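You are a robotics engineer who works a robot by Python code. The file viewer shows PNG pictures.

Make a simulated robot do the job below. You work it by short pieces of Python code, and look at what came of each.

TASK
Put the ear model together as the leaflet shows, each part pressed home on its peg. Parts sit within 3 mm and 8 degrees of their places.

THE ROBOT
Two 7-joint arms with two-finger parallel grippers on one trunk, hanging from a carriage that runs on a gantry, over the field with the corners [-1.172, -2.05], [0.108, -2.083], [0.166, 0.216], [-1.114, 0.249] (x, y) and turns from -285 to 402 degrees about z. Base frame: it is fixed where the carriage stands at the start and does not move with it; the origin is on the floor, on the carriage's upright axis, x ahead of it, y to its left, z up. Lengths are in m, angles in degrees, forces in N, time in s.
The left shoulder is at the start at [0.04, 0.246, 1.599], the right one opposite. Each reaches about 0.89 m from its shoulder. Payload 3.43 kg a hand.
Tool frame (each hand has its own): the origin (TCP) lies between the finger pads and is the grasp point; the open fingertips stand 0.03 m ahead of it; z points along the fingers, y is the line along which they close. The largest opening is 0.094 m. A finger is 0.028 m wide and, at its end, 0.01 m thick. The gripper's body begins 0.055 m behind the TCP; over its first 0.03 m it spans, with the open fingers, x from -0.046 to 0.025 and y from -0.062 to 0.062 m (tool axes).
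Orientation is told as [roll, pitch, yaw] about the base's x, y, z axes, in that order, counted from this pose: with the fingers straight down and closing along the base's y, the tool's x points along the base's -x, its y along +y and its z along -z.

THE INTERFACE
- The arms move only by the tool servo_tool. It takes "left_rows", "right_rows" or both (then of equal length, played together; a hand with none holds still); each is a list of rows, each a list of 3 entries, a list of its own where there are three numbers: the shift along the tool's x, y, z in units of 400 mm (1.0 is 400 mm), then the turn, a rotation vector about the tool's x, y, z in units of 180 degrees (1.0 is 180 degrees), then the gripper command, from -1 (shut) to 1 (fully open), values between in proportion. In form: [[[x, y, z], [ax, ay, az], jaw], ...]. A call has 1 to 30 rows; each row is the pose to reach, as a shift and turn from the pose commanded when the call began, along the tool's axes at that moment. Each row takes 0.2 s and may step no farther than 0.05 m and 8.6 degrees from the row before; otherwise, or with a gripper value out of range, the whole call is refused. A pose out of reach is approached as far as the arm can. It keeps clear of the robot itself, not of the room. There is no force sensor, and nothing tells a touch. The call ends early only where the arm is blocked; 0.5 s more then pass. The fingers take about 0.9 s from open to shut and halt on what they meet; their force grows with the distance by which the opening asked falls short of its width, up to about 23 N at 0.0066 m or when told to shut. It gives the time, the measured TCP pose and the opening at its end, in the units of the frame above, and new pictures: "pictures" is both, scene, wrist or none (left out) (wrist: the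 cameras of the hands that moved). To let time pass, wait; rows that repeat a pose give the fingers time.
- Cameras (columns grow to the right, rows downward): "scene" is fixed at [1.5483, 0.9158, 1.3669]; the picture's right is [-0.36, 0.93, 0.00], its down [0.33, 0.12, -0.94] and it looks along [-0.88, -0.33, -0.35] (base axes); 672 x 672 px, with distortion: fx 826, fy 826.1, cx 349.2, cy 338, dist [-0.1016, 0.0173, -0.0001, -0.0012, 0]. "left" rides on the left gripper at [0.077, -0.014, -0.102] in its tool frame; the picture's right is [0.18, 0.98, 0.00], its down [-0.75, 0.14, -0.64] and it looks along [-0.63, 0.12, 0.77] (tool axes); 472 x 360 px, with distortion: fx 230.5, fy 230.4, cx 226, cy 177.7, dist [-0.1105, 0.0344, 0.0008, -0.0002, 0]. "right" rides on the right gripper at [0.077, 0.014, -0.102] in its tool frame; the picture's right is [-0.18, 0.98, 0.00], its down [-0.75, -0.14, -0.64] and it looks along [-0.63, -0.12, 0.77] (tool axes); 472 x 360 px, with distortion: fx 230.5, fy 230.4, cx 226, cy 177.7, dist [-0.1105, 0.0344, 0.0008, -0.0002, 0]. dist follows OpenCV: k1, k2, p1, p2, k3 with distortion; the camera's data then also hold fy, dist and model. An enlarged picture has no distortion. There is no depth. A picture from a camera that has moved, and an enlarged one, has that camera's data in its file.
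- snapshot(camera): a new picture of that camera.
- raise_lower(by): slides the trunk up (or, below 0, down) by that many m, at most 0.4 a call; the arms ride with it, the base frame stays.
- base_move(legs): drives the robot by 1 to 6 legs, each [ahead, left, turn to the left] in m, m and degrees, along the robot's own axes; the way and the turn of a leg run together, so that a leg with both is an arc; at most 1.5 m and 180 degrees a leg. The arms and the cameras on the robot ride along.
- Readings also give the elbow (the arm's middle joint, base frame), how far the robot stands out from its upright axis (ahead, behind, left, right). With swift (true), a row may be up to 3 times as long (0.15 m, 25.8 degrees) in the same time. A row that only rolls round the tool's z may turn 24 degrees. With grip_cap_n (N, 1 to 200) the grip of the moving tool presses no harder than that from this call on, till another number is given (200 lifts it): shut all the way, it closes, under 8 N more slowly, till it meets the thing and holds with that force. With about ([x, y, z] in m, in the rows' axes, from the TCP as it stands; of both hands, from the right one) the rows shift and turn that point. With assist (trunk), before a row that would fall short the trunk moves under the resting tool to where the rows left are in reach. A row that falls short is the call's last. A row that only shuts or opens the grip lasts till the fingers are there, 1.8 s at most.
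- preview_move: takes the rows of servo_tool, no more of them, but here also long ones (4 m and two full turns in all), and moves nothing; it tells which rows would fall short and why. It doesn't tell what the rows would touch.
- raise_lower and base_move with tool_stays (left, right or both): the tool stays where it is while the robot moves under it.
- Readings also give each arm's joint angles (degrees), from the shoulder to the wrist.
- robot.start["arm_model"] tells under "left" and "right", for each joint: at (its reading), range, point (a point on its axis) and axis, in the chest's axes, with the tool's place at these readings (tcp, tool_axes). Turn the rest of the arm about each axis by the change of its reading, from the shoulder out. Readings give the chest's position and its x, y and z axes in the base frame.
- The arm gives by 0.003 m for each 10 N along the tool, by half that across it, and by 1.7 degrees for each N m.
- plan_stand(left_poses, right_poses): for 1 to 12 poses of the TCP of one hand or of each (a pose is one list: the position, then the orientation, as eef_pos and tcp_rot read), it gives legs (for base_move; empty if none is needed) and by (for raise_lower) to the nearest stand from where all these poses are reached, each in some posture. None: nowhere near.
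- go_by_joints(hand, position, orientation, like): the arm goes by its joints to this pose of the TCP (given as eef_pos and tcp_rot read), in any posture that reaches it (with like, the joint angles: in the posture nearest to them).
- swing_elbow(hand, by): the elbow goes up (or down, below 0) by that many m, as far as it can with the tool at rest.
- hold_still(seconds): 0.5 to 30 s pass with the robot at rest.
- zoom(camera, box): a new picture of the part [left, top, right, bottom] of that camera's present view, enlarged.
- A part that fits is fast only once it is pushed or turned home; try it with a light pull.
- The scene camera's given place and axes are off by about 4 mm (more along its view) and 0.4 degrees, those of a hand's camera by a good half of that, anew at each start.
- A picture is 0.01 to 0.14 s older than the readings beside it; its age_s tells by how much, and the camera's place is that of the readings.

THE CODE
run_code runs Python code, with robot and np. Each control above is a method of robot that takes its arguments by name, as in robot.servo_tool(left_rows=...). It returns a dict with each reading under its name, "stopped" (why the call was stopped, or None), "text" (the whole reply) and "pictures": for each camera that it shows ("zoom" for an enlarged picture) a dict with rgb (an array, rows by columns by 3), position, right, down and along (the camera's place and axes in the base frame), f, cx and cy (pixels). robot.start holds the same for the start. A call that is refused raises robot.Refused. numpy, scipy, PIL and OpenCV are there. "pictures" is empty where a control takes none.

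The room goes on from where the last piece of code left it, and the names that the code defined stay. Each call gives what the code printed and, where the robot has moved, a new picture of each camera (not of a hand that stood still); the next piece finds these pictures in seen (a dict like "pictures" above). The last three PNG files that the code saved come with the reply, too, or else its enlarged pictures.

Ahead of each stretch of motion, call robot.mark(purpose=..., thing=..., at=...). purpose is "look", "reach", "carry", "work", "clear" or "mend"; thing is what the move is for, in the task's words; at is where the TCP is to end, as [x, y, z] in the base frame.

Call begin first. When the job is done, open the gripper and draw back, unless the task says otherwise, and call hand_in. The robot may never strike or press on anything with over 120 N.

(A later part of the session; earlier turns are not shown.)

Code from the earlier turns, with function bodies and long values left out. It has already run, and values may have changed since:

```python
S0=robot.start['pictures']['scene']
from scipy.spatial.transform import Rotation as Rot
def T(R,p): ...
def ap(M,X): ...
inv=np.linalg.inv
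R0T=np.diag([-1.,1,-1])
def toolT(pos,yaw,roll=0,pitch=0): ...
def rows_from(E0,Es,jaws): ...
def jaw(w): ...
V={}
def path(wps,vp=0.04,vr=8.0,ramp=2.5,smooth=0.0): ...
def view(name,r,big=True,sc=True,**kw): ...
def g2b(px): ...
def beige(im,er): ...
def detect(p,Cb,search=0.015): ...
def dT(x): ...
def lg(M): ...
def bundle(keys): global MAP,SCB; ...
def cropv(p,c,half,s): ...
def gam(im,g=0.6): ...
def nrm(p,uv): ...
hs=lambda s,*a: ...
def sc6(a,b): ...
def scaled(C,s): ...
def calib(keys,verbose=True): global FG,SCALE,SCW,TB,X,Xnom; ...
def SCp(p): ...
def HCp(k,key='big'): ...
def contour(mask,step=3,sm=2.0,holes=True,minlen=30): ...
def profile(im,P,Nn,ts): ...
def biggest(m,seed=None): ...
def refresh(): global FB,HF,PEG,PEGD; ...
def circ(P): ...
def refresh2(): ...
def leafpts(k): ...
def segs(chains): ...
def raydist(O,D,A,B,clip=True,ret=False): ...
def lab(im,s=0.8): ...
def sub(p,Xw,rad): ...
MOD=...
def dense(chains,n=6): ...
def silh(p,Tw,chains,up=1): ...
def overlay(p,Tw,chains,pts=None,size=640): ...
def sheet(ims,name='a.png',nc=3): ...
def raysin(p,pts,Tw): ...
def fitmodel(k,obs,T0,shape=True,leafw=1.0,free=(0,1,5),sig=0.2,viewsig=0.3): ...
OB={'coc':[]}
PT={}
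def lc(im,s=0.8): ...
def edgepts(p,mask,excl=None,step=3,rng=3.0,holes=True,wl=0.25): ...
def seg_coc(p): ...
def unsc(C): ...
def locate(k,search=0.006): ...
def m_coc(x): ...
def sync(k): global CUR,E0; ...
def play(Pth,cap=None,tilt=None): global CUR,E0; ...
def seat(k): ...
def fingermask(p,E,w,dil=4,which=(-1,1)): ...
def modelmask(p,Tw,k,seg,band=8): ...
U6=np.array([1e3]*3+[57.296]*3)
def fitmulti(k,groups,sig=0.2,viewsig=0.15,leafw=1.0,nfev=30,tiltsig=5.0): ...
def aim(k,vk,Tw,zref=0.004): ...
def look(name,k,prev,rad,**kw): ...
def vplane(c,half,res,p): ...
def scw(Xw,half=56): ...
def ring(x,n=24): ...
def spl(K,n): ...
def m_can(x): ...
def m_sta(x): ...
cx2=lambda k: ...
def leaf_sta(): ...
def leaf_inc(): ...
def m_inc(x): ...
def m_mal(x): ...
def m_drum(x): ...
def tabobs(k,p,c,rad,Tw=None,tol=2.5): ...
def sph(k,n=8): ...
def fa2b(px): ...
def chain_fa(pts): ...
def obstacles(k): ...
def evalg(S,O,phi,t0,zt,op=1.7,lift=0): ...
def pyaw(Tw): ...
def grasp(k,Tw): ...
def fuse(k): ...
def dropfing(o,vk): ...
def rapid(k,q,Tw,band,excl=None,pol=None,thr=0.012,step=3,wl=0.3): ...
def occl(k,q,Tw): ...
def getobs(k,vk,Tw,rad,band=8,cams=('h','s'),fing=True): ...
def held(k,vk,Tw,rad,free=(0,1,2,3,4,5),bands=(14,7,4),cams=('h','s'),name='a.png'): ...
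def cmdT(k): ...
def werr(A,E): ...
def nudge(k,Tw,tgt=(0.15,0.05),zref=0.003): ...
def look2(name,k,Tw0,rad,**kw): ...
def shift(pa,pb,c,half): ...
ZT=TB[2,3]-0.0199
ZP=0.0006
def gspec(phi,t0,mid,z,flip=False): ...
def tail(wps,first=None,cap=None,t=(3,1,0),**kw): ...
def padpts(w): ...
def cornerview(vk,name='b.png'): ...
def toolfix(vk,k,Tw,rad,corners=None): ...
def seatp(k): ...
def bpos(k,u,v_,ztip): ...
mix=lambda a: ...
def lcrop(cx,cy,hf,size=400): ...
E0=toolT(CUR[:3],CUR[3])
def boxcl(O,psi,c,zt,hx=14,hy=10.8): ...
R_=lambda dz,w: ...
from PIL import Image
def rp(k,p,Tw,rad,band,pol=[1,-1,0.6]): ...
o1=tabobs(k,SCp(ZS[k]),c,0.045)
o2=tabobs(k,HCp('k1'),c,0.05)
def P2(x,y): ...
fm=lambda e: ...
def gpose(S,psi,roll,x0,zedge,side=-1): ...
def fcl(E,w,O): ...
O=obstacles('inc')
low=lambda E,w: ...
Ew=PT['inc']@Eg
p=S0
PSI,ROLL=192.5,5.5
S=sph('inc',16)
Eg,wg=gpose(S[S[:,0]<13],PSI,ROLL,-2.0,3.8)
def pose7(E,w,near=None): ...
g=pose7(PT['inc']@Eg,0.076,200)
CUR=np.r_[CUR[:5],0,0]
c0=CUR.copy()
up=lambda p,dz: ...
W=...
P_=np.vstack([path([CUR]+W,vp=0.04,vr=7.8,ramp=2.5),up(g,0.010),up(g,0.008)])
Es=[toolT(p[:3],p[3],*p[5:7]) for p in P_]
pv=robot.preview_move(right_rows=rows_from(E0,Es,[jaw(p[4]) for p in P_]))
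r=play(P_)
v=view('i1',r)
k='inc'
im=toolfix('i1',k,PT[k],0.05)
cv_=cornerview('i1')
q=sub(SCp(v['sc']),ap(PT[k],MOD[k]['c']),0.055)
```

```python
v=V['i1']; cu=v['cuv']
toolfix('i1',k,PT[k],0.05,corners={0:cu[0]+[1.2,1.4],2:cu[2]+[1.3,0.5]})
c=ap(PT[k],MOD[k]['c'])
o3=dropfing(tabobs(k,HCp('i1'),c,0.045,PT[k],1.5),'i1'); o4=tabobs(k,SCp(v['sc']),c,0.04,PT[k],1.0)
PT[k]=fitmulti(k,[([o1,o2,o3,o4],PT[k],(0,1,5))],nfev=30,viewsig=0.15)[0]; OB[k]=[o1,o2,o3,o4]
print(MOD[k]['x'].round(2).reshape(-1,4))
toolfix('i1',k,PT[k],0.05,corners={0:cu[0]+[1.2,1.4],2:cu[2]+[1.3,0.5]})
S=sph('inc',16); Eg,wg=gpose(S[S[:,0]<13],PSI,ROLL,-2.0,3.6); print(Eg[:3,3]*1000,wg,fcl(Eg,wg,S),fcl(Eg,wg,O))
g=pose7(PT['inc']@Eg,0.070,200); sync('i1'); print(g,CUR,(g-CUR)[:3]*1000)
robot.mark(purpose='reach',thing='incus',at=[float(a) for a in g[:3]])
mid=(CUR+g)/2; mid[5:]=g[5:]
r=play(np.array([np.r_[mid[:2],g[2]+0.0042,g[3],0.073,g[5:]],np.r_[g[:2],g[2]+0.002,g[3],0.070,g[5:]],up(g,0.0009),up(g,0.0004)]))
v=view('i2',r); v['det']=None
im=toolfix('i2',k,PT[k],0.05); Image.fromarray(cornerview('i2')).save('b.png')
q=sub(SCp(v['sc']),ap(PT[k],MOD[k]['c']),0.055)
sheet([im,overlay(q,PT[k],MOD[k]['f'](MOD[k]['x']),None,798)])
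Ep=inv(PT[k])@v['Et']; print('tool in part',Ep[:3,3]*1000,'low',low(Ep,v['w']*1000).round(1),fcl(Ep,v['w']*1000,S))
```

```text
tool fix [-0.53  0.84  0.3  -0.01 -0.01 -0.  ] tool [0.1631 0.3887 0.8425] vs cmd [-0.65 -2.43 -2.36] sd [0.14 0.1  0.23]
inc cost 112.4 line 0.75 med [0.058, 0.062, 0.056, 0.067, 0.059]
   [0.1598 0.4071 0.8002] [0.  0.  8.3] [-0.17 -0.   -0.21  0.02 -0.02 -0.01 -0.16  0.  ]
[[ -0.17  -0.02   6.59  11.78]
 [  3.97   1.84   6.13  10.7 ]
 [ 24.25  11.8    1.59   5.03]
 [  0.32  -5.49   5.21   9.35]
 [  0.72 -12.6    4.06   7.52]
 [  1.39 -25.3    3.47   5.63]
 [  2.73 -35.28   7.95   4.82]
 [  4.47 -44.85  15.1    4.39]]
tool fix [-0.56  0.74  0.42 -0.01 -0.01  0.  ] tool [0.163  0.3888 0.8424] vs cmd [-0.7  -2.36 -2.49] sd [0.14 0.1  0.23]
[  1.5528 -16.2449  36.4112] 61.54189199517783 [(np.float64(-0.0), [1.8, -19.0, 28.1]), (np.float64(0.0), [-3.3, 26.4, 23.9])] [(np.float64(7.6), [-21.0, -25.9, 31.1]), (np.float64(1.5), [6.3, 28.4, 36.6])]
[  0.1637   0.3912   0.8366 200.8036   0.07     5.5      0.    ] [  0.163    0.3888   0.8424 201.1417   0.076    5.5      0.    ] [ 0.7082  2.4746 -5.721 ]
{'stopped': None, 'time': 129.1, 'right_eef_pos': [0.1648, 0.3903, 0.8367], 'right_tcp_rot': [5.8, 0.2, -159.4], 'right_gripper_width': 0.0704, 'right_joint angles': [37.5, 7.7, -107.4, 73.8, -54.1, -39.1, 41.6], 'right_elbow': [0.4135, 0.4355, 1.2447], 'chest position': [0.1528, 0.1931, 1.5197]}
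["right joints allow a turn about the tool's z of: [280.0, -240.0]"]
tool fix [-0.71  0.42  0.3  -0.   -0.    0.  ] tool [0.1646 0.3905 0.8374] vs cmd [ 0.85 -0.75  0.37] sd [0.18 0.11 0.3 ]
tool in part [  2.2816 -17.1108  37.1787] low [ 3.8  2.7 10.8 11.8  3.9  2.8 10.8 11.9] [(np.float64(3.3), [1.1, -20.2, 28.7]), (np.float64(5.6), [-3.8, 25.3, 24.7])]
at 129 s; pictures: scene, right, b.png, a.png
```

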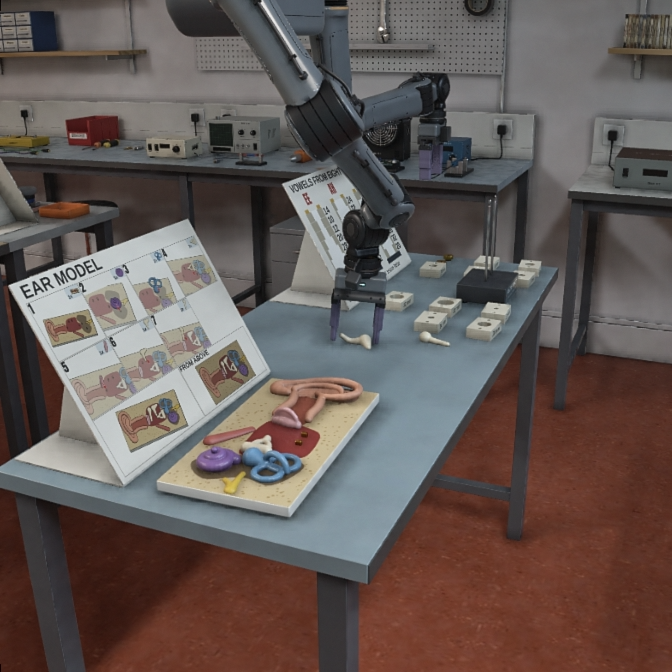

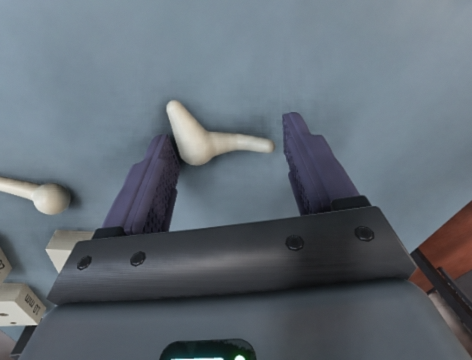

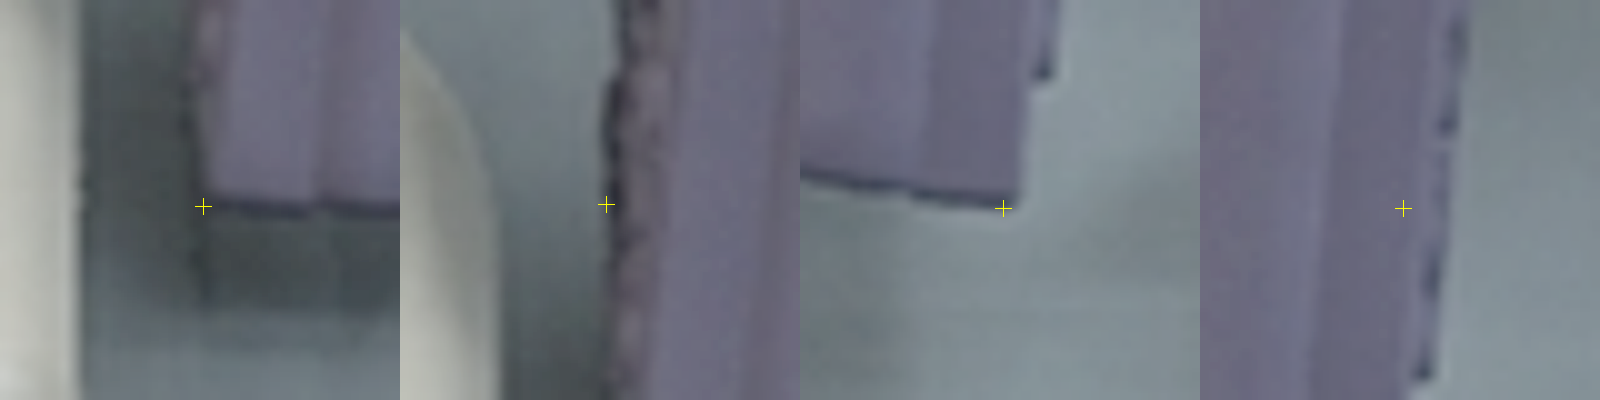

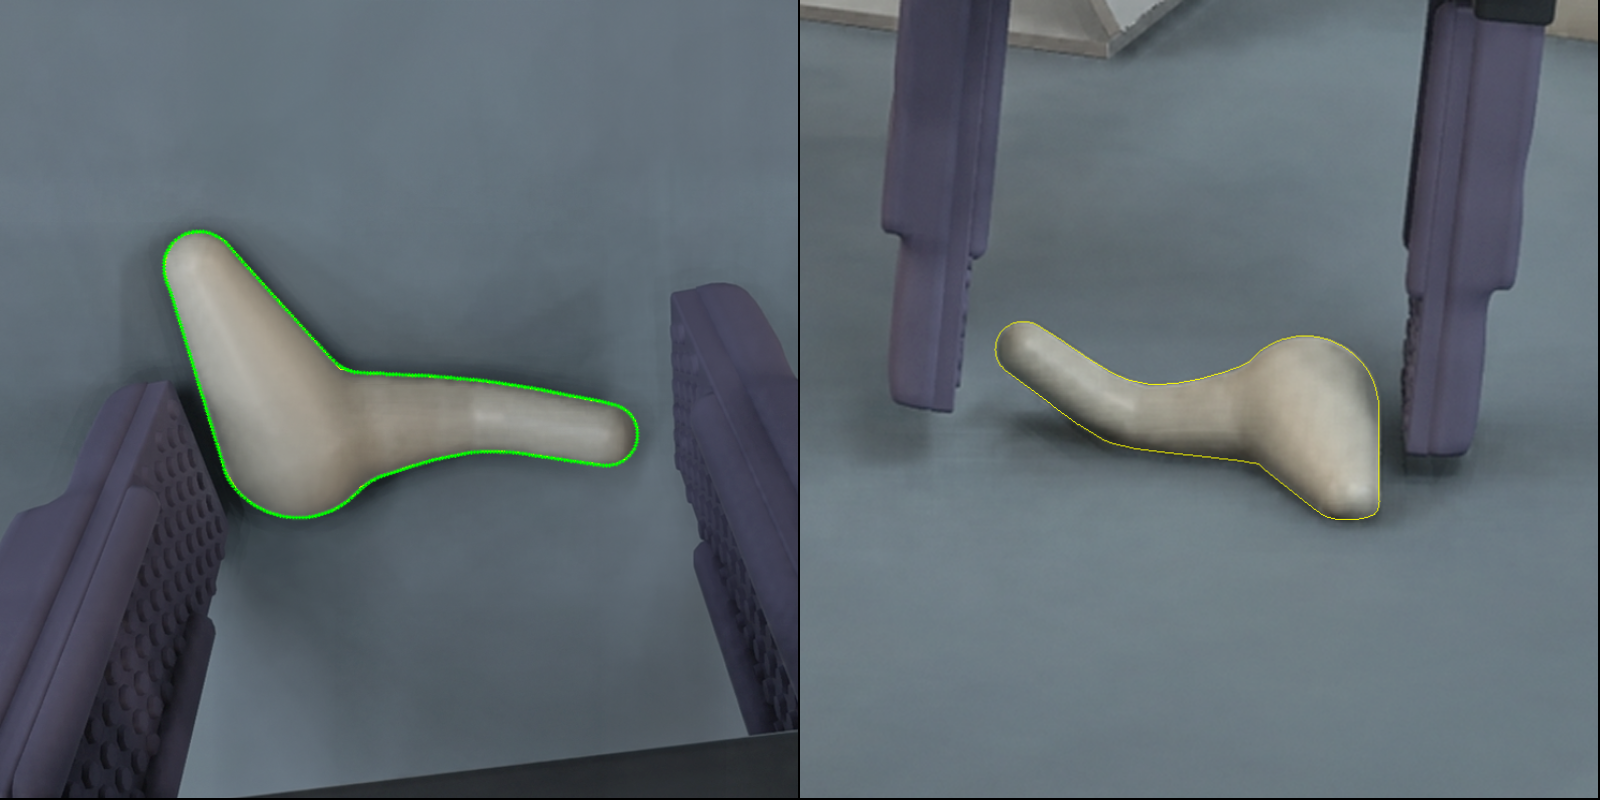

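```python
a=CUR+np.r_[0,0.0007,-0.0006,0,0,0,0]; a[4]=0.0
r=play(np.array([a,a]))
v=view('i3',r); v['det']=None
v['Et']=V['i2']['Et']@inv(V['i2']['cam']@inv(Xnom)@dT(lg(inv(V['i2']['cam']@inv(Xnom))@V['i2']['E'])*0.35))@fuse('i3')
Tw=PT[k].copy()
for b in (14,7,4):
    o=getobs(k,'i3',Tw,0.045,b); Tw=fitmodel(k,o,Tw,shape=False,free=(0,1,2,3,4,5),viewsig=0.3)
print('moved',(lg(inv(PT[k])@Tw)*U6).round(2)); v['part']=Tw
Ep=inv(Tw)@v['Et']; print('tool in part',Ep[:3,3]*1000,'low',low(Ep,v['w']*1000).round(1),fcl(Ep,v['w']*1000,S),fcl(Ep,v['w']*1000,O))
sheet([overlay(p,Tw,MOD[k]['f'](MOD[k]['x']),pts,798) for p,pts in o])
```

```text
{'stopped': None, 'time': 130.4, 'right_eef_pos': [0.1651, 0.3926, 0.8379], 'right_tcp_rot': [5.1, 0.2, -159.4], 'right_gripper_width': 0.0602, 'right_joint angles': [37.5, 7.8, -107.5, 73.9, -53.6, -39.4, 41.5], 'right_elbow': [0.4125, 0.4375, 1.2433], 'chest position': [0.1528, 0.1931, 1.5197]}
["right joints allow a turn about the tool's z of: [280.0, -240.0]"]
inc pose [0.1595 0.408  0.8   ] rpy [0.83 0.51 7.97] line 0.4 shifts [0.18 0.12 0.11 1.88] med|res| [0.065, 0.622]
inc pose [0.1594 0.408  0.8   ] rpy [1.3  1.01 7.76] line 0.4 shifts [0.25 0.11 0.13 1.71] med|res| [0.07, 0.602]
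inc pose [0.1597 0.4078 0.8   ] rpy [ 0.19 -0.47  8.27] line 0.4 shifts [0.24 0.04 0.16 0.08] med|res| [0.054, 0.093]
moved [-0.02  0.74 -0.28  0.19 -0.47 -0.03]
tool in part [  2.5243 -15.9229  37.3773] low [ 4.8  3.9 10.3 11.3  4.7  3.7 10.2 11.1] [(np.float64(-0.5), [0.9, -18.8, 29.2]), (np.float64(-0.8), [-4.2, 26.5, 24.8])] [(np.float64(8.2), [-22.0, -25.5, 30.3]), (np.float64(2.0), [5.6, 28.6, 37.4])]
at 130 s; pictures: scene, right, a.png
```

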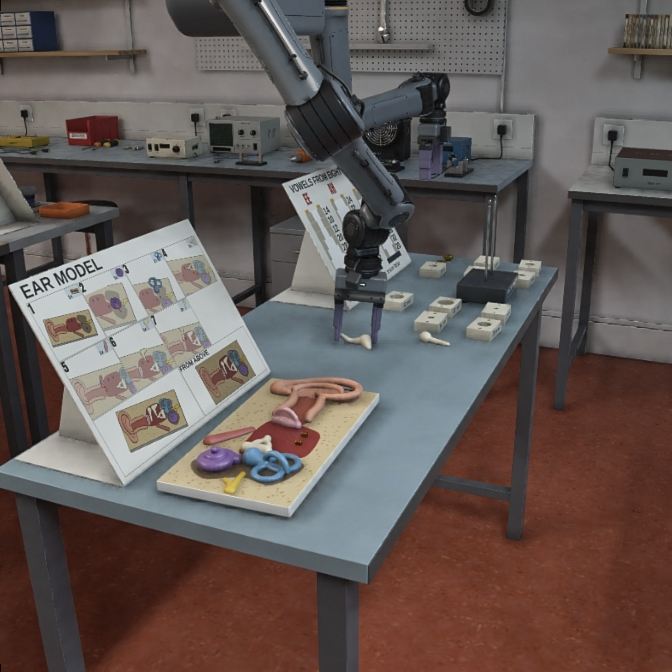

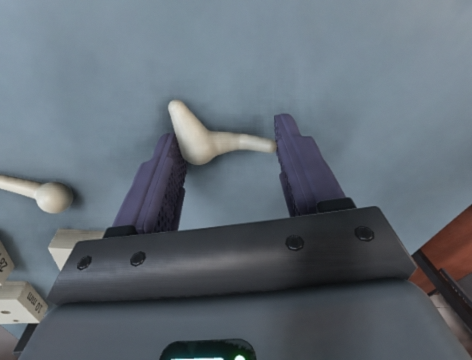

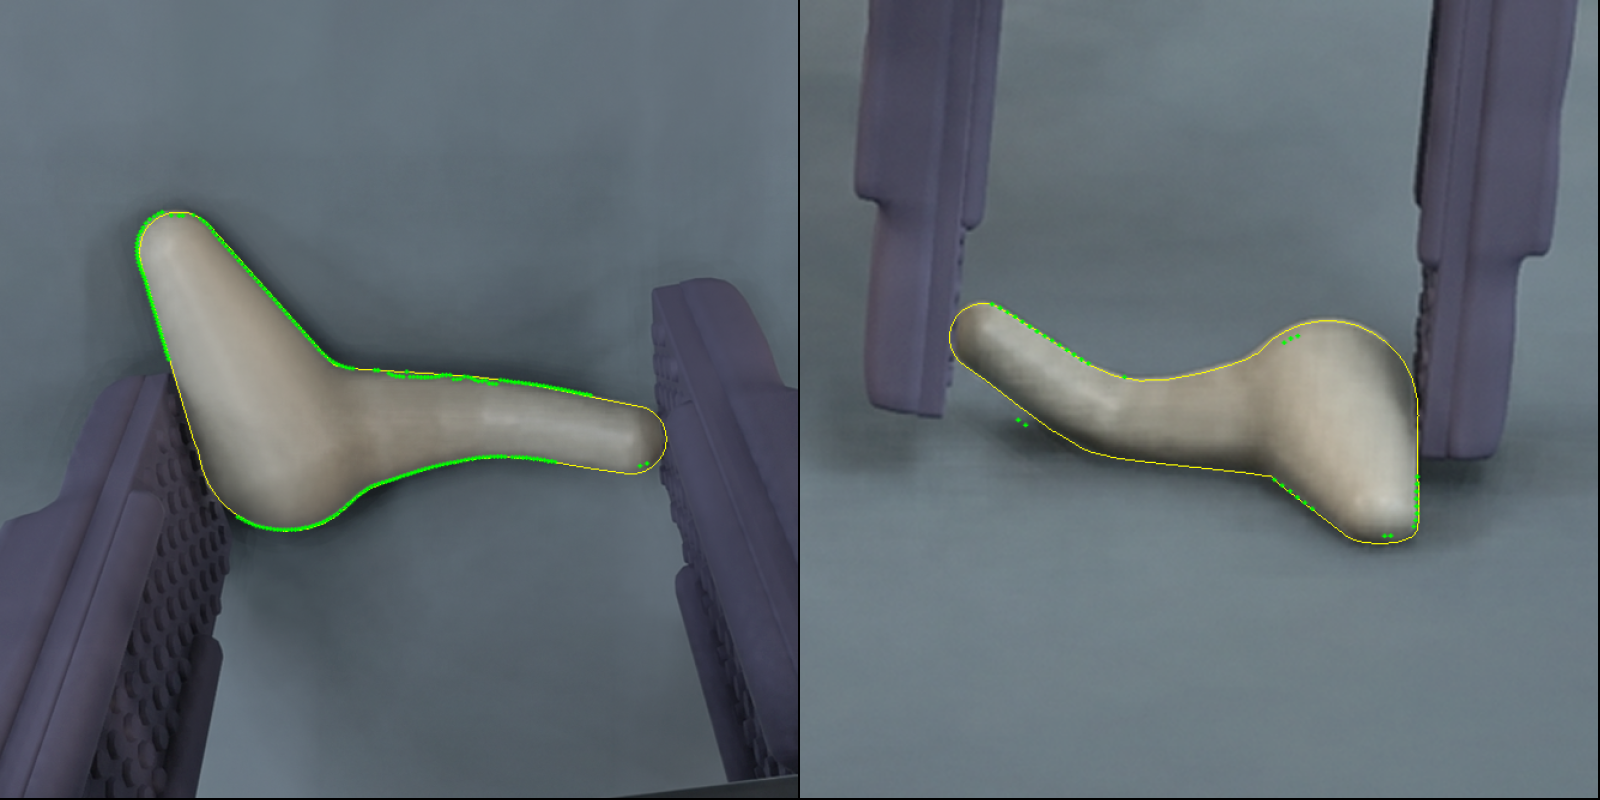

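```python
Tw=PT[k]@T(np.eye(3),[0,0.0007,0])
for b in (7,4):
    o=[]
    for p in (HCp('i3'),SCp(v['sc'])):
        q=sub(p,ap(Tw,MOD[k]['c']),0.045); o.append((q,rapid(k,q,Tw,b,fingermask(q,v['Et'],v['w']),[1,-1,0.6])))
    Tw=fitmodel(k,o,Tw,shape=False,free=(0,1,5),viewsig=0.5)
v['part']=Tw; G=inv(v['Et'])@Tw
h=pose7(seatp(k)@inv(G),0.0,195); print(h,pose7(v['Et'],0))
sync('i3'); c0=CUR.copy(); c0[5:]=h[5:]
robot.mark(purpose='carry',thing='incus',at=[float(a) for a in h[:3]])
t_=h[5:]
W=[up(c0,0.012),np.r_[c0[0]+0.012,c0[1]+0.002,c0[2]+0.040,c0[3],0,t_],np.r_[0.30,0.41,0.917,c0[3]-2,0,t_],np.r_[0.47,0.44,0.922,h[3]+1.5,0,t_],
   np.r_[h[0]-0.035,h[1]-0.003,0.910,h[3],0,t_],np.r_[h[0]-0.002,h[1],h[2]+0.030,h[3],0,t_],up(h,0.017)]
P_=np.vstack([path([CUR]+W,vp=0.04,ramp=2.5),up(h,0.0135),up(h,0.0115),up(h,0.0105)]); print(len(P_)); print(P_[:,:4].round(3).tolist())
r=play(P_)
Tw=look('i4',k,'i3',0.04)
```

```text
inc pose [0.16   0.4079 0.8002] rpy [0.   0.   8.37] line 0.4 shifts [ 0.15 -0.09  0.16  0.24] med|res| [0.035, 0.089]
inc pose [0.1601 0.4079 0.8002] rpy [0.   0.   8.36] line 0.4 shifts [ 0.15 -0.1   0.16  0.24] med|res| [0.034, 0.082]
[  0.6156   0.4578   0.8573 193.4231   0.       5.1189   0.2179] [  0.1642   0.3922   0.8373 200.6075   0.       5.1189   0.2179]
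19
[[0.164, 0.392, 0.845, 200.608], [0.169, 0.393, 0.867, 200.608], [0.196, 0.397, 0.891, 200.45], [0.231, 0.401, 0.905, 199.895], [0.268, 0.406, 0.913, 199.213], [0.305, 0.411, 0.917, 198.507], [0.343, 0.417, 0.919, 197.71], [0.381, 0.424, 0.921, 196.827], [0.418, 0.431, 0.922, 195.951], [0.456, 0.438, 0.922, 195.172], [0.494, 0.444, 0.921, 194.516], [0.531, 0.449, 0.918, 193.876], [0.569, 0.454, 0.913, 193.458], [0.602, 0.457, 0.9, 193.423], [0.615, 0.458, 0.882, 193.423], [0.616, 0.458, 0.874, 193.423], [0.616, 0.458, 0.871, 193.423], [0.616, 0.458, 0.869, 193.423], [0.616, 0.458, 0.868, 193.423]]
{'stopped': None, 'time': 134.3, 'right_eef_pos': [0.6143, 0.4594, 0.8664], 'right_tcp_rot': [5.5, 0.0, -166.2], 'right_gripper_width': 0.0602, 'right_joint angles': [44.2, 61.8, -107.6, 80.9, -34.6, -11.6, 3.8], 'right_elbow': [0.6795, 0.3586, 1.3791], 'chest position': [0.154, 0.1935, 1.5206]}
["right joints allow a turn about the tool's z of: [180.0, -190.0]"]
i4 speckles (38, 0.117)
tool vs cmd mm [-1.4   0.9  -1.31] rpy [   5.46    0.02 -166.26]
inc pose [0.6118 0.4746 0.8293] rpy [-0.29  0.2   1.58] line 0.4 shifts [ 0.01 -0.03  0.01 -0.02] med|res| [0.065, 0.106]
inc pose [0.6118 0.4746 0.8293] rpy [-0.33  0.17  1.61] line 0.4 shifts [ 0.01 -0.03  0.01 -0.02] med|res| [0.064, 0.105]
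inc pose [0.6118 0.4746 0.8293] rpy [-0.32  0.18  1.6 ] line 0.4 shifts [ 0.01 -0.03  0.01 -0.02] med|res| [0.065, 0.109]
off seat mm/deg [-1.71  0.57  9.52 -0.32  0.18  0.41]
at 134 s; pictures: scene, right, a.png
```

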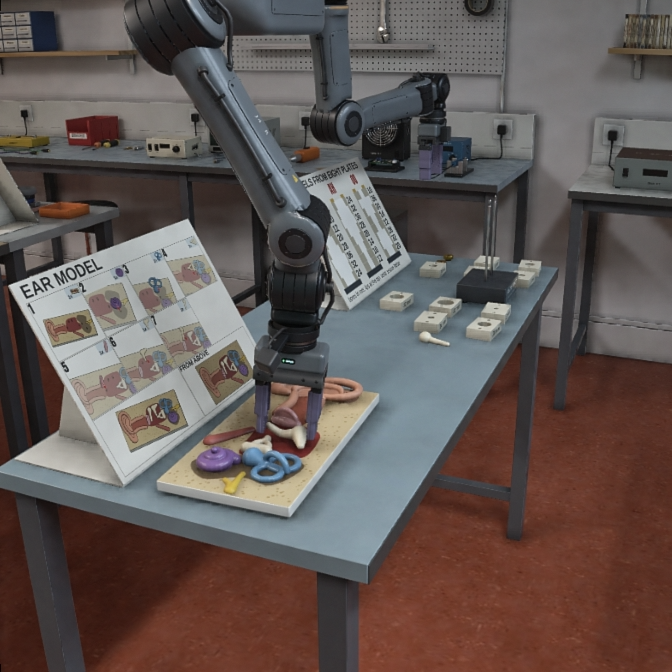

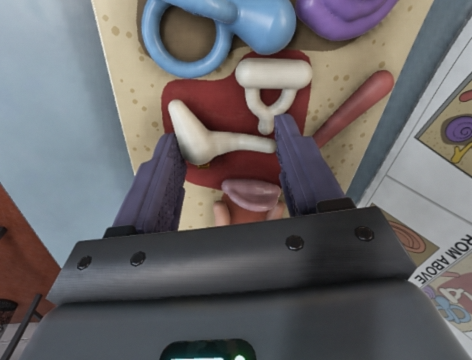

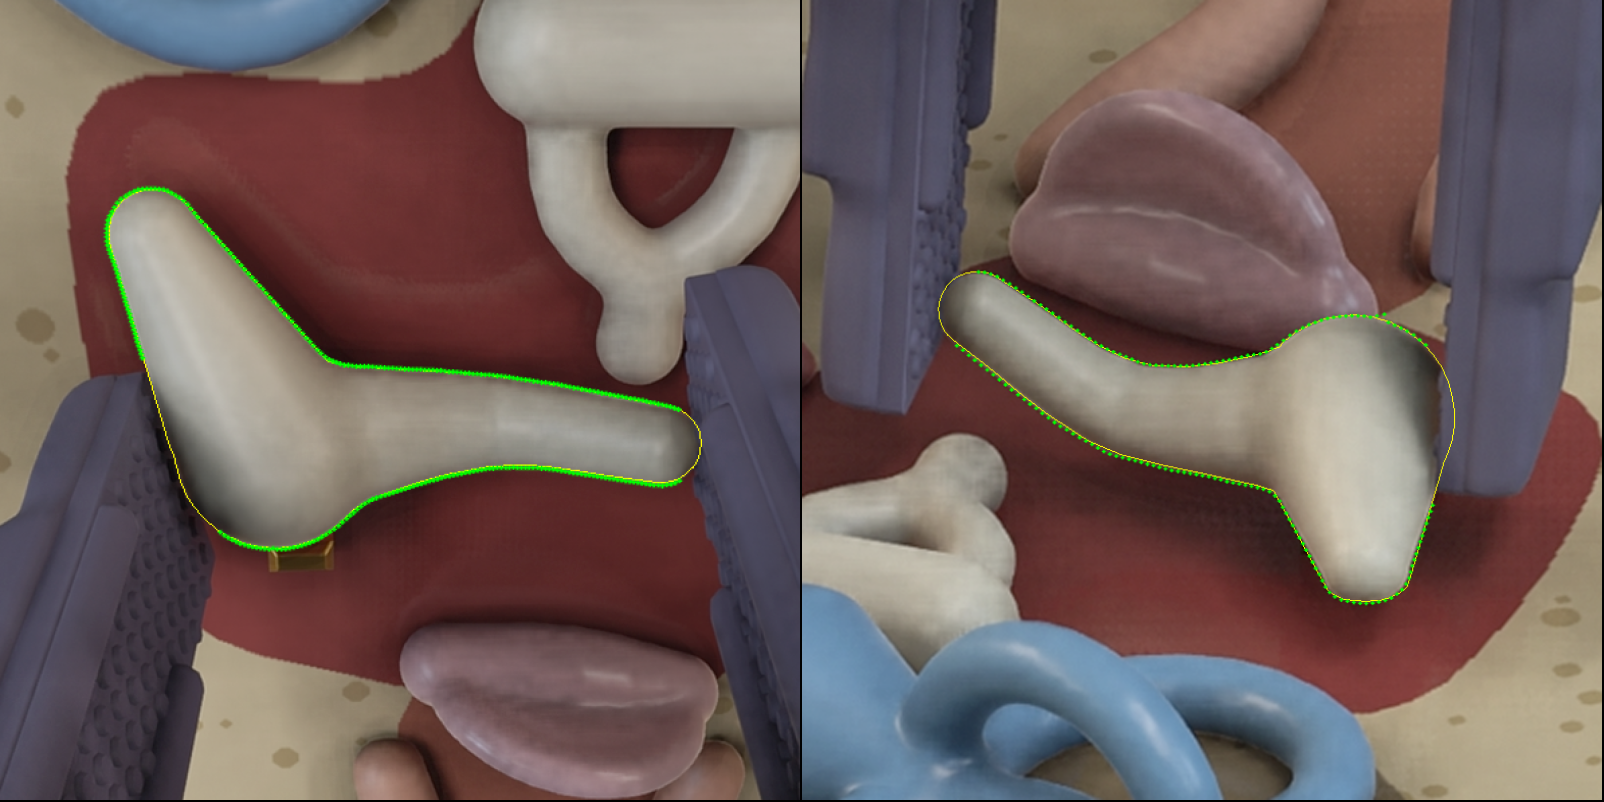

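```python
B_=np.r_[nudge(k,Tw,tgt=(0.15,0.03)),0.0,CUR[5:]]; B_[2]+=ZP; B_[3]-=0.3; print((B_-CUR)[:3]*1000)
robot.mark(purpose='carry',thing='incus',at=[float(a) for a in B_[:3]])
play(np.array([up(B_,dz/1000) for dz in (8.5,7.6,6.2,4.6,3.2)]))
Tw=look('i5',k,'i4',0.04)
```

```text
[ 1.8573 -0.5134 -8.9177]
{'stopped': None, 'time': 135.6, 'right_eef_pos': [0.6169, 0.4577, 0.863], 'right_tcp_rot': [5.4, -0.1, -166.8], 'right_gripper_width': 0.0602, 'right_joint angles': [43.7, 61.4, -107.5, 79.8, -34.1, -10.9, 3.8], 'right_elbow': [0.6785, 0.3604, 1.3755], 'chest position': [0.1542, 0.1934, 1.5207]}
["right joints allow a turn about the tool's z of: [180.0, -190.0]"]
i5 speckles (36, 0.123)
tool vs cmd mm [-0.67  1.09  1.02] rpy [   5.44   -0.1  -166.7 ]
inc pose [0.6143 0.4744 0.826 ] rpy [-0.05  1.6   0.71] line 0.4 shifts [ 0.01 -0.04  0.01 -0.02] med|res| [0.069, 0.094]
inc pose [0.6143 0.4744 0.826 ] rpy [-0.06  1.62  0.72] line 0.4 shifts [ 0.01 -0.04  0.01 -0.02] med|res| [0.069, 0.096]
inc pose [0.6143 0.4744 0.826 ] rpy [-0.06  1.62  0.72] line 0.4 shifts [ 0.01 -0.04  0.01 -0.02] med|res| [0.068, 0.096]
off seat mm/deg [ 0.61  0.4   6.26 -0.05  1.62 -0.48]
at 136 s; pictures: scene, right, a.png
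```

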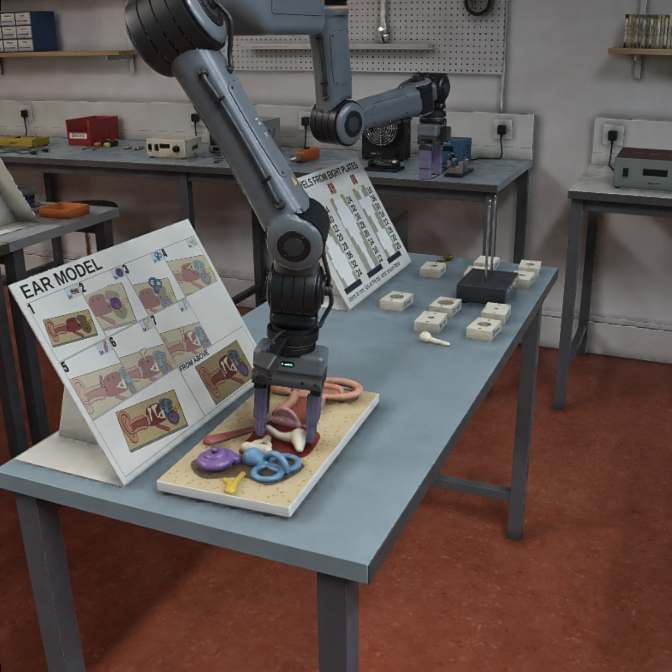

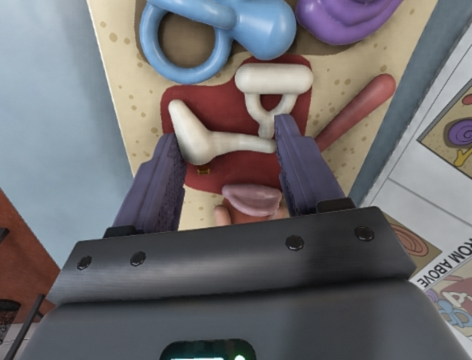

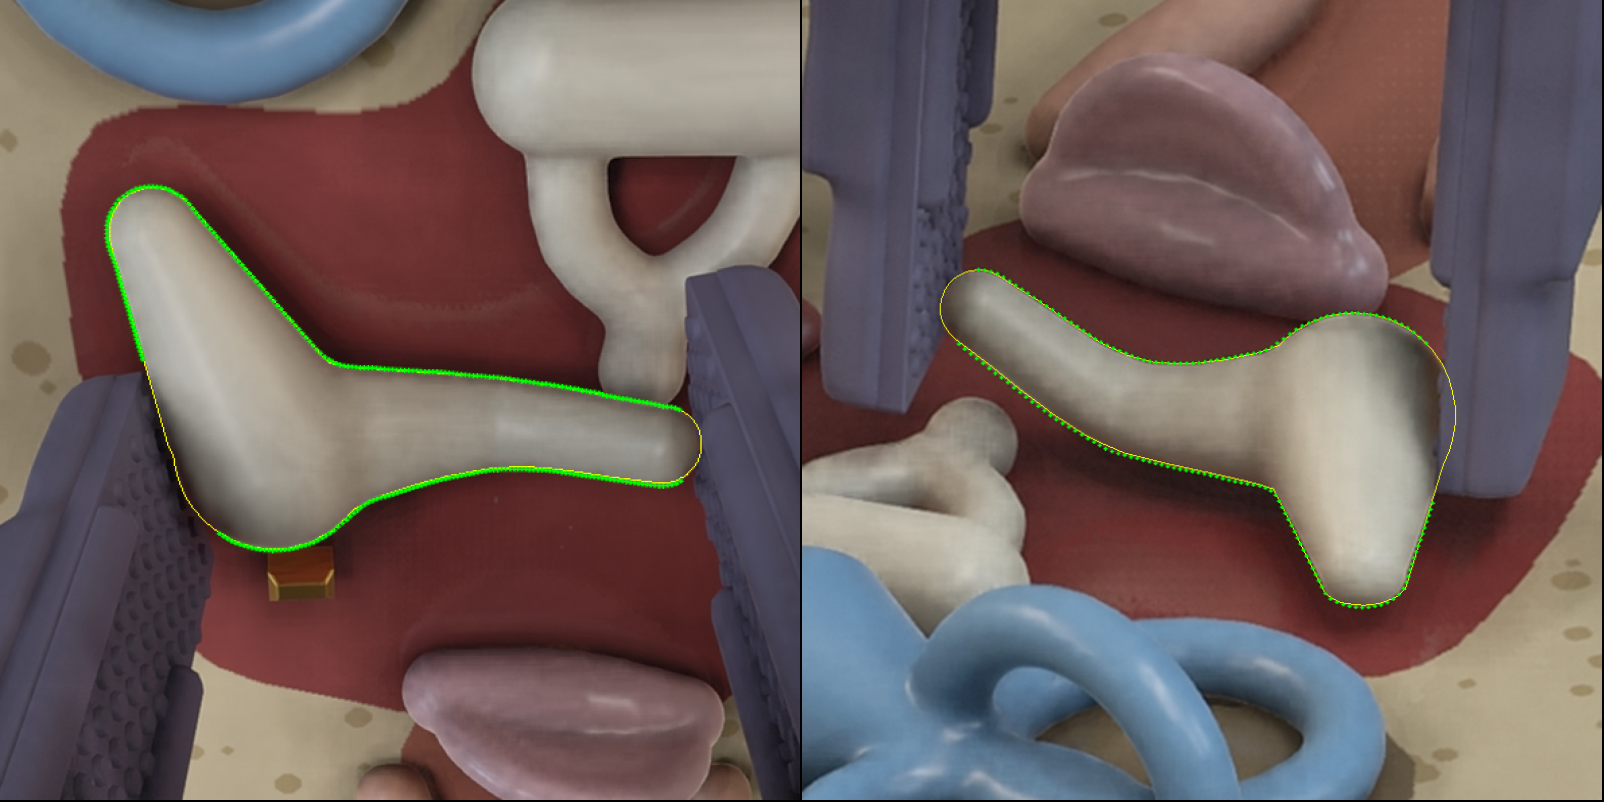

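```python
d=ap(seat(k),[0.05e-3,0,0])-ap(Tw,[0,0,0]); print(d*1000)
B_[:2]+=d[:2]*1.15
play(np.array([up(B_,dz/1000) for dz in (4.8,4.2,2.8)]))
Tw=look('i6',k,'i5',0.04)
```

```text
[-0.5542 -0.4164 -6.2563]
{'stopped': None, 'time': 136.4, 'right_eef_pos': [0.6168, 0.4575, 0.8607], 'right_tcp_rot': [5.5, -0.1, -166.8], 'right_gripper_width': 0.0602, 'right_joint angles': [43.6, 61.1, -107.5, 79.4, -34.0, -10.9, 3.8], 'right_elbow': [0.6799, 0.3613, 1.3799], 'chest position': [0.1539, 0.1934, 1.5206]}
["right joints allow a turn about the tool's z of: [180.0, -190.0]"]
i6 speckles (35, 0.116)
tool vs cmd mm [-0.45  1.17 -0.68] rpy [   5.49   -0.08 -166.73]
inc pose [0.614  0.4739 0.8241] rpy [-0.05  1.57  0.63] line 0.4 shifts [ 0.   -0.02  0.01 -0.01] med|res| [0.055, 0.086]
inc pose [0.614  0.4739 0.8241] rpy [-0.06  1.55  0.65] line 0.4 shifts [ 0.01 -0.02  0.01 -0.01] med|res| [0.056, 0.088]
inc pose [0.614  0.4739 0.8241] rpy [-0.06  1.55  0.65] line 0.4 shifts [ 0.01 -0.02  0.01 -0.01] med|res| [0.056, 0.088]
off seat mm/deg [ 0.27  0.06  4.32 -0.05  1.55 -0.55]
at 136 s; pictures: scene, a.png
```

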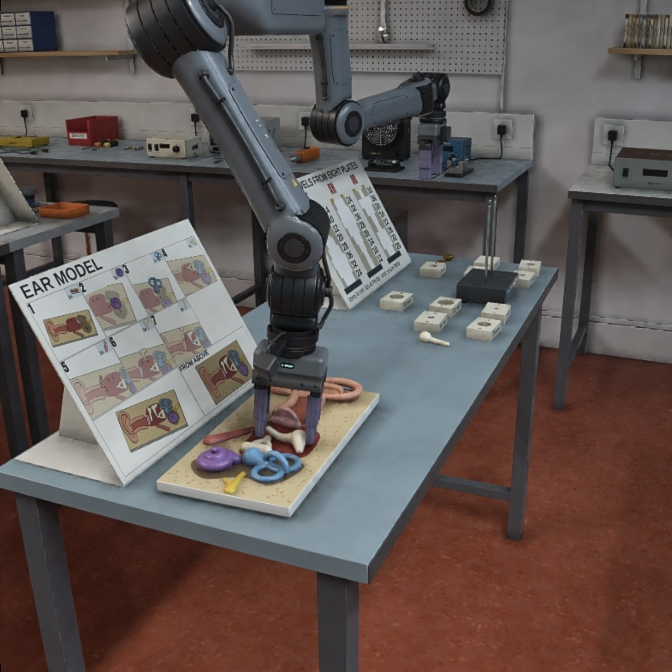

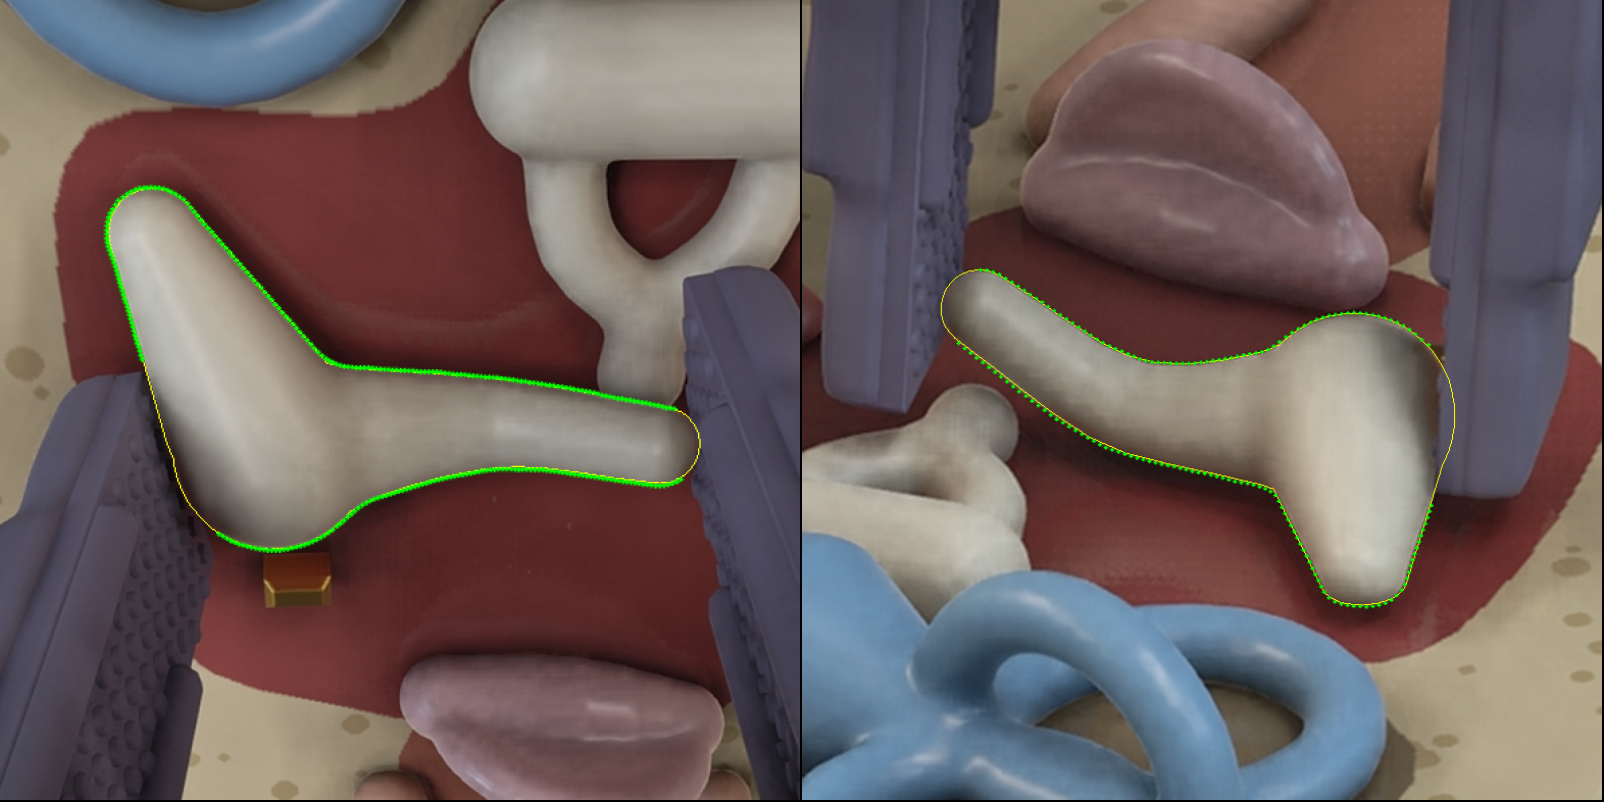

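```python
B_=np.r_[nudge(k,Tw,tgt=(0.15,0.03)),0.0,CUR[5:]]; B_[2]+=ZP; print((B_-CUR)[:3]*1000)
robot.mark(purpose='work',thing='incus',at=[float(a) for a in B_[:3]])
play(np.array([up(B_,dz/1000) for dz in (2,0,-2.2,-4.2,-5.8)]))
Tw=look2('i7',k,seatp(k),0.04)
Ep=inv(seatp(k))@V['i7']['Et']; print('tool in seat',Ep[:3,3]*1000,'low',low(Ep,60.2).round(1),fcl(Ep,60.2,O),fcl(Ep,68,O),(inv(Tw)@V['i7']['Et'])[:3,3]*1000,(inv(V['i6']['part'])@V['i6']['Et'])[:3,3]*1000)
```

```text
[-0.1982 -0.0324 -3.7202]
{'stopped': None, 'time': 137.7, 'right_eef_pos': [0.6159, 0.4576, 0.8554], 'right_tcp_rot': [5.5, -0.3, -166.1], 'right_gripper_width': 0.0598, 'right_joint angles': [43.0, 60.2, -107.5, 78.2, -33.6, -10.3, 3.1], 'right_elbow': [0.6761, 0.3626, 1.3731], 'chest position': [0.1544, 0.1935, 1.5208]}
["right joints allow a turn about the tool's z of: [360.0, -190.0]"]
i7 speckles (36, 0.125)
tool vs cmd mm [-0.25  0.92  3.84] tool over board [26.4562 25.3614 36.1989]
inc pose [0.6137 0.4737 0.8206] rpy [-0.05 -0.02  0.59] line 0.4 shifts [ 0.   -0.01  0.   -0.01] med|res| [0.061, 0.077]
inc pose [0.6137 0.4737 0.8206] rpy [-0.06 -0.03  0.6 ] line 0.4 shifts [ 0.   -0.01  0.   -0.01] med|res| [0.061, 0.078]
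inc pose [0.6137 0.4737 0.8206] rpy [-0.06 -0.04  0.6 ] line 0.4 shifts [ 0.   -0.01  0.01 -0.01] med|res| [0.061, 0.08]
off seat mm/deg [ 0.02 -0.16  0.81 -0.06 -0.04 -0.58]
tool in seat [  2.3834 -16.1583  35.5989] low [2.9 1.9 8.7 9.7 2.8 1.7 8.6 9.6] [(np.float64(7.7), [-21.7, -26.0, 30.4]), (np.float64(0.5), [5.6, 28.4, 35.7])] [(np.float64(10.1), [-21.7, -26.0, 30.4]), (np.float64(1.8), [7.2, 33.6, 36.3])] [  2.5531 -16.0131  35.3722] [  1.2162 -16.0403  36.9449]
at 138 s; pictures: scene, right, a.png
```

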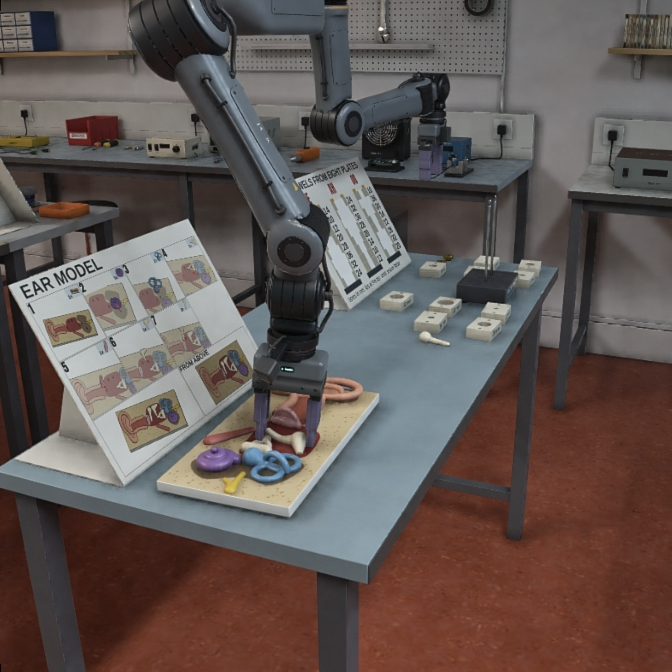

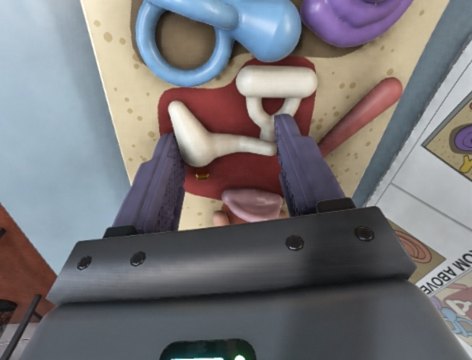

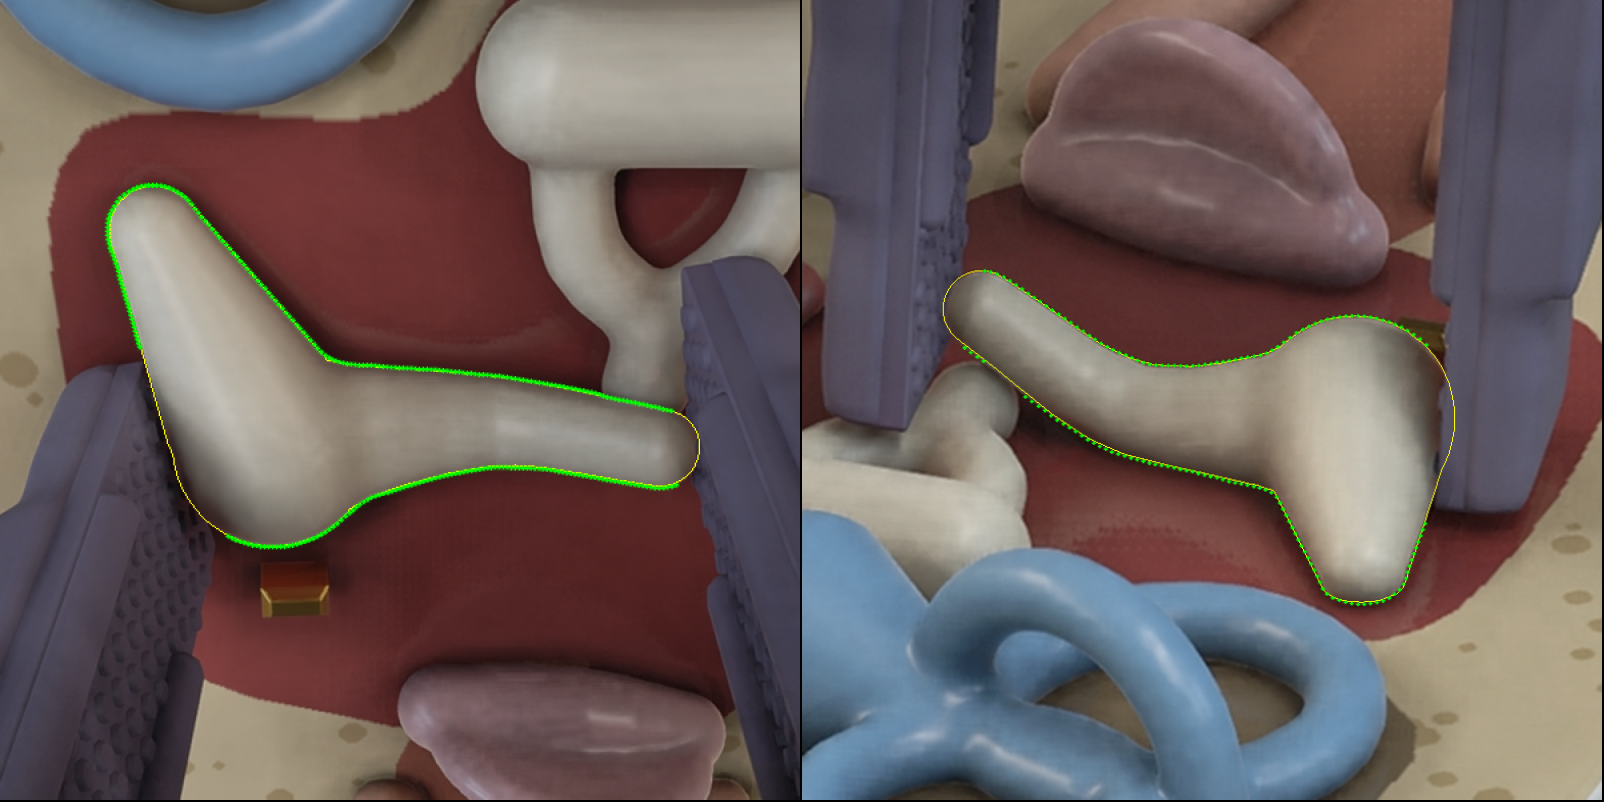

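```python
robot.mark(purpose='work',thing='incus',at=[float(a) for a in B_[:3]+[0,0,0.001]])
play(np.array([up(B_,dz/1000) for dz in (-3.8,-2.0)]))
play(np.array([up(B_,dz/1000) for dz in (-1.9,-1.8,-1.7,-1.5,-0.8,0.2,1.2)]),cap=2)
Tw=look2('i8',k,seatp(k)@T(np.eye(3),[0,0,0.001]),0.04)
print((inv(Tw)@V['i8']['Et'])[:3,3]*1000)
```

```text
{'stopped': None, 'time': 138.3, 'right_eef_pos': [0.6159, 0.4576, 0.8554], 'right_tcp_rot': [5.5, -0.2, -166.1], 'right_gripper_width': 0.0601, 'right_joint angles': [45.0, 60.3, -110.4, 78.8, -32.8, -10.0, 4.2], 'right_elbow': [0.6779, 0.3657, 1.3753], 'chest position': [0.1527, 0.1937, 1.5186]}
["right joints allow a turn about the tool's z of: [360.0, -190.0]"]
{'stopped': None, 'time': 140.0, 'right_eef_pos': [0.6177, 0.4572, 0.8581], 'right_tcp_rot': [5.5, 0.1, -166.9], 'right_gripper_width': 0.0608, 'right_joint angles': [45.1, 60.6, -110.1, 79.2, -33.1, -10.5, 4.9], 'right_elbow': [0.6796, 0.3654, 1.3777], 'chest position': [0.1525, 0.1938, 1.5188]}
["right joints allow a turn about the tool's z of: [180.0, -190.0]"]
i8 speckles (35, 0.129)
tool vs cmd mm [ 0.23  1.04 -1.31] tool over board [26.8491 25.4667 38.0382]
inc pose [0.6138 0.4737 0.8207] rpy [-0.09 -0.16  0.54] line 0.4 shifts [ 0.   -0.02  0.01 -0.01] med|res| [0.065, 0.078]
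inc pose [0.6138 0.4737 0.8207] rpy [-0.1  -0.09  0.56] line 0.4 shifts [ 0.   -0.02  0.01 -0.01] med|res| [0.059, 0.083]
inc pose [0.6138 0.4737 0.8207] rpy [-0.1  -0.06  0.57] line 0.4 shifts [ 0.   -0.02  0.01 -0.01] med|res| [0.056, 0.085]
off seat mm/deg [ 0.07 -0.15  0.89 -0.1  -0.06 -0.62]
[  2.9174 -15.9386  37.1156]
at 140 s; pictures: scene, a.png
```

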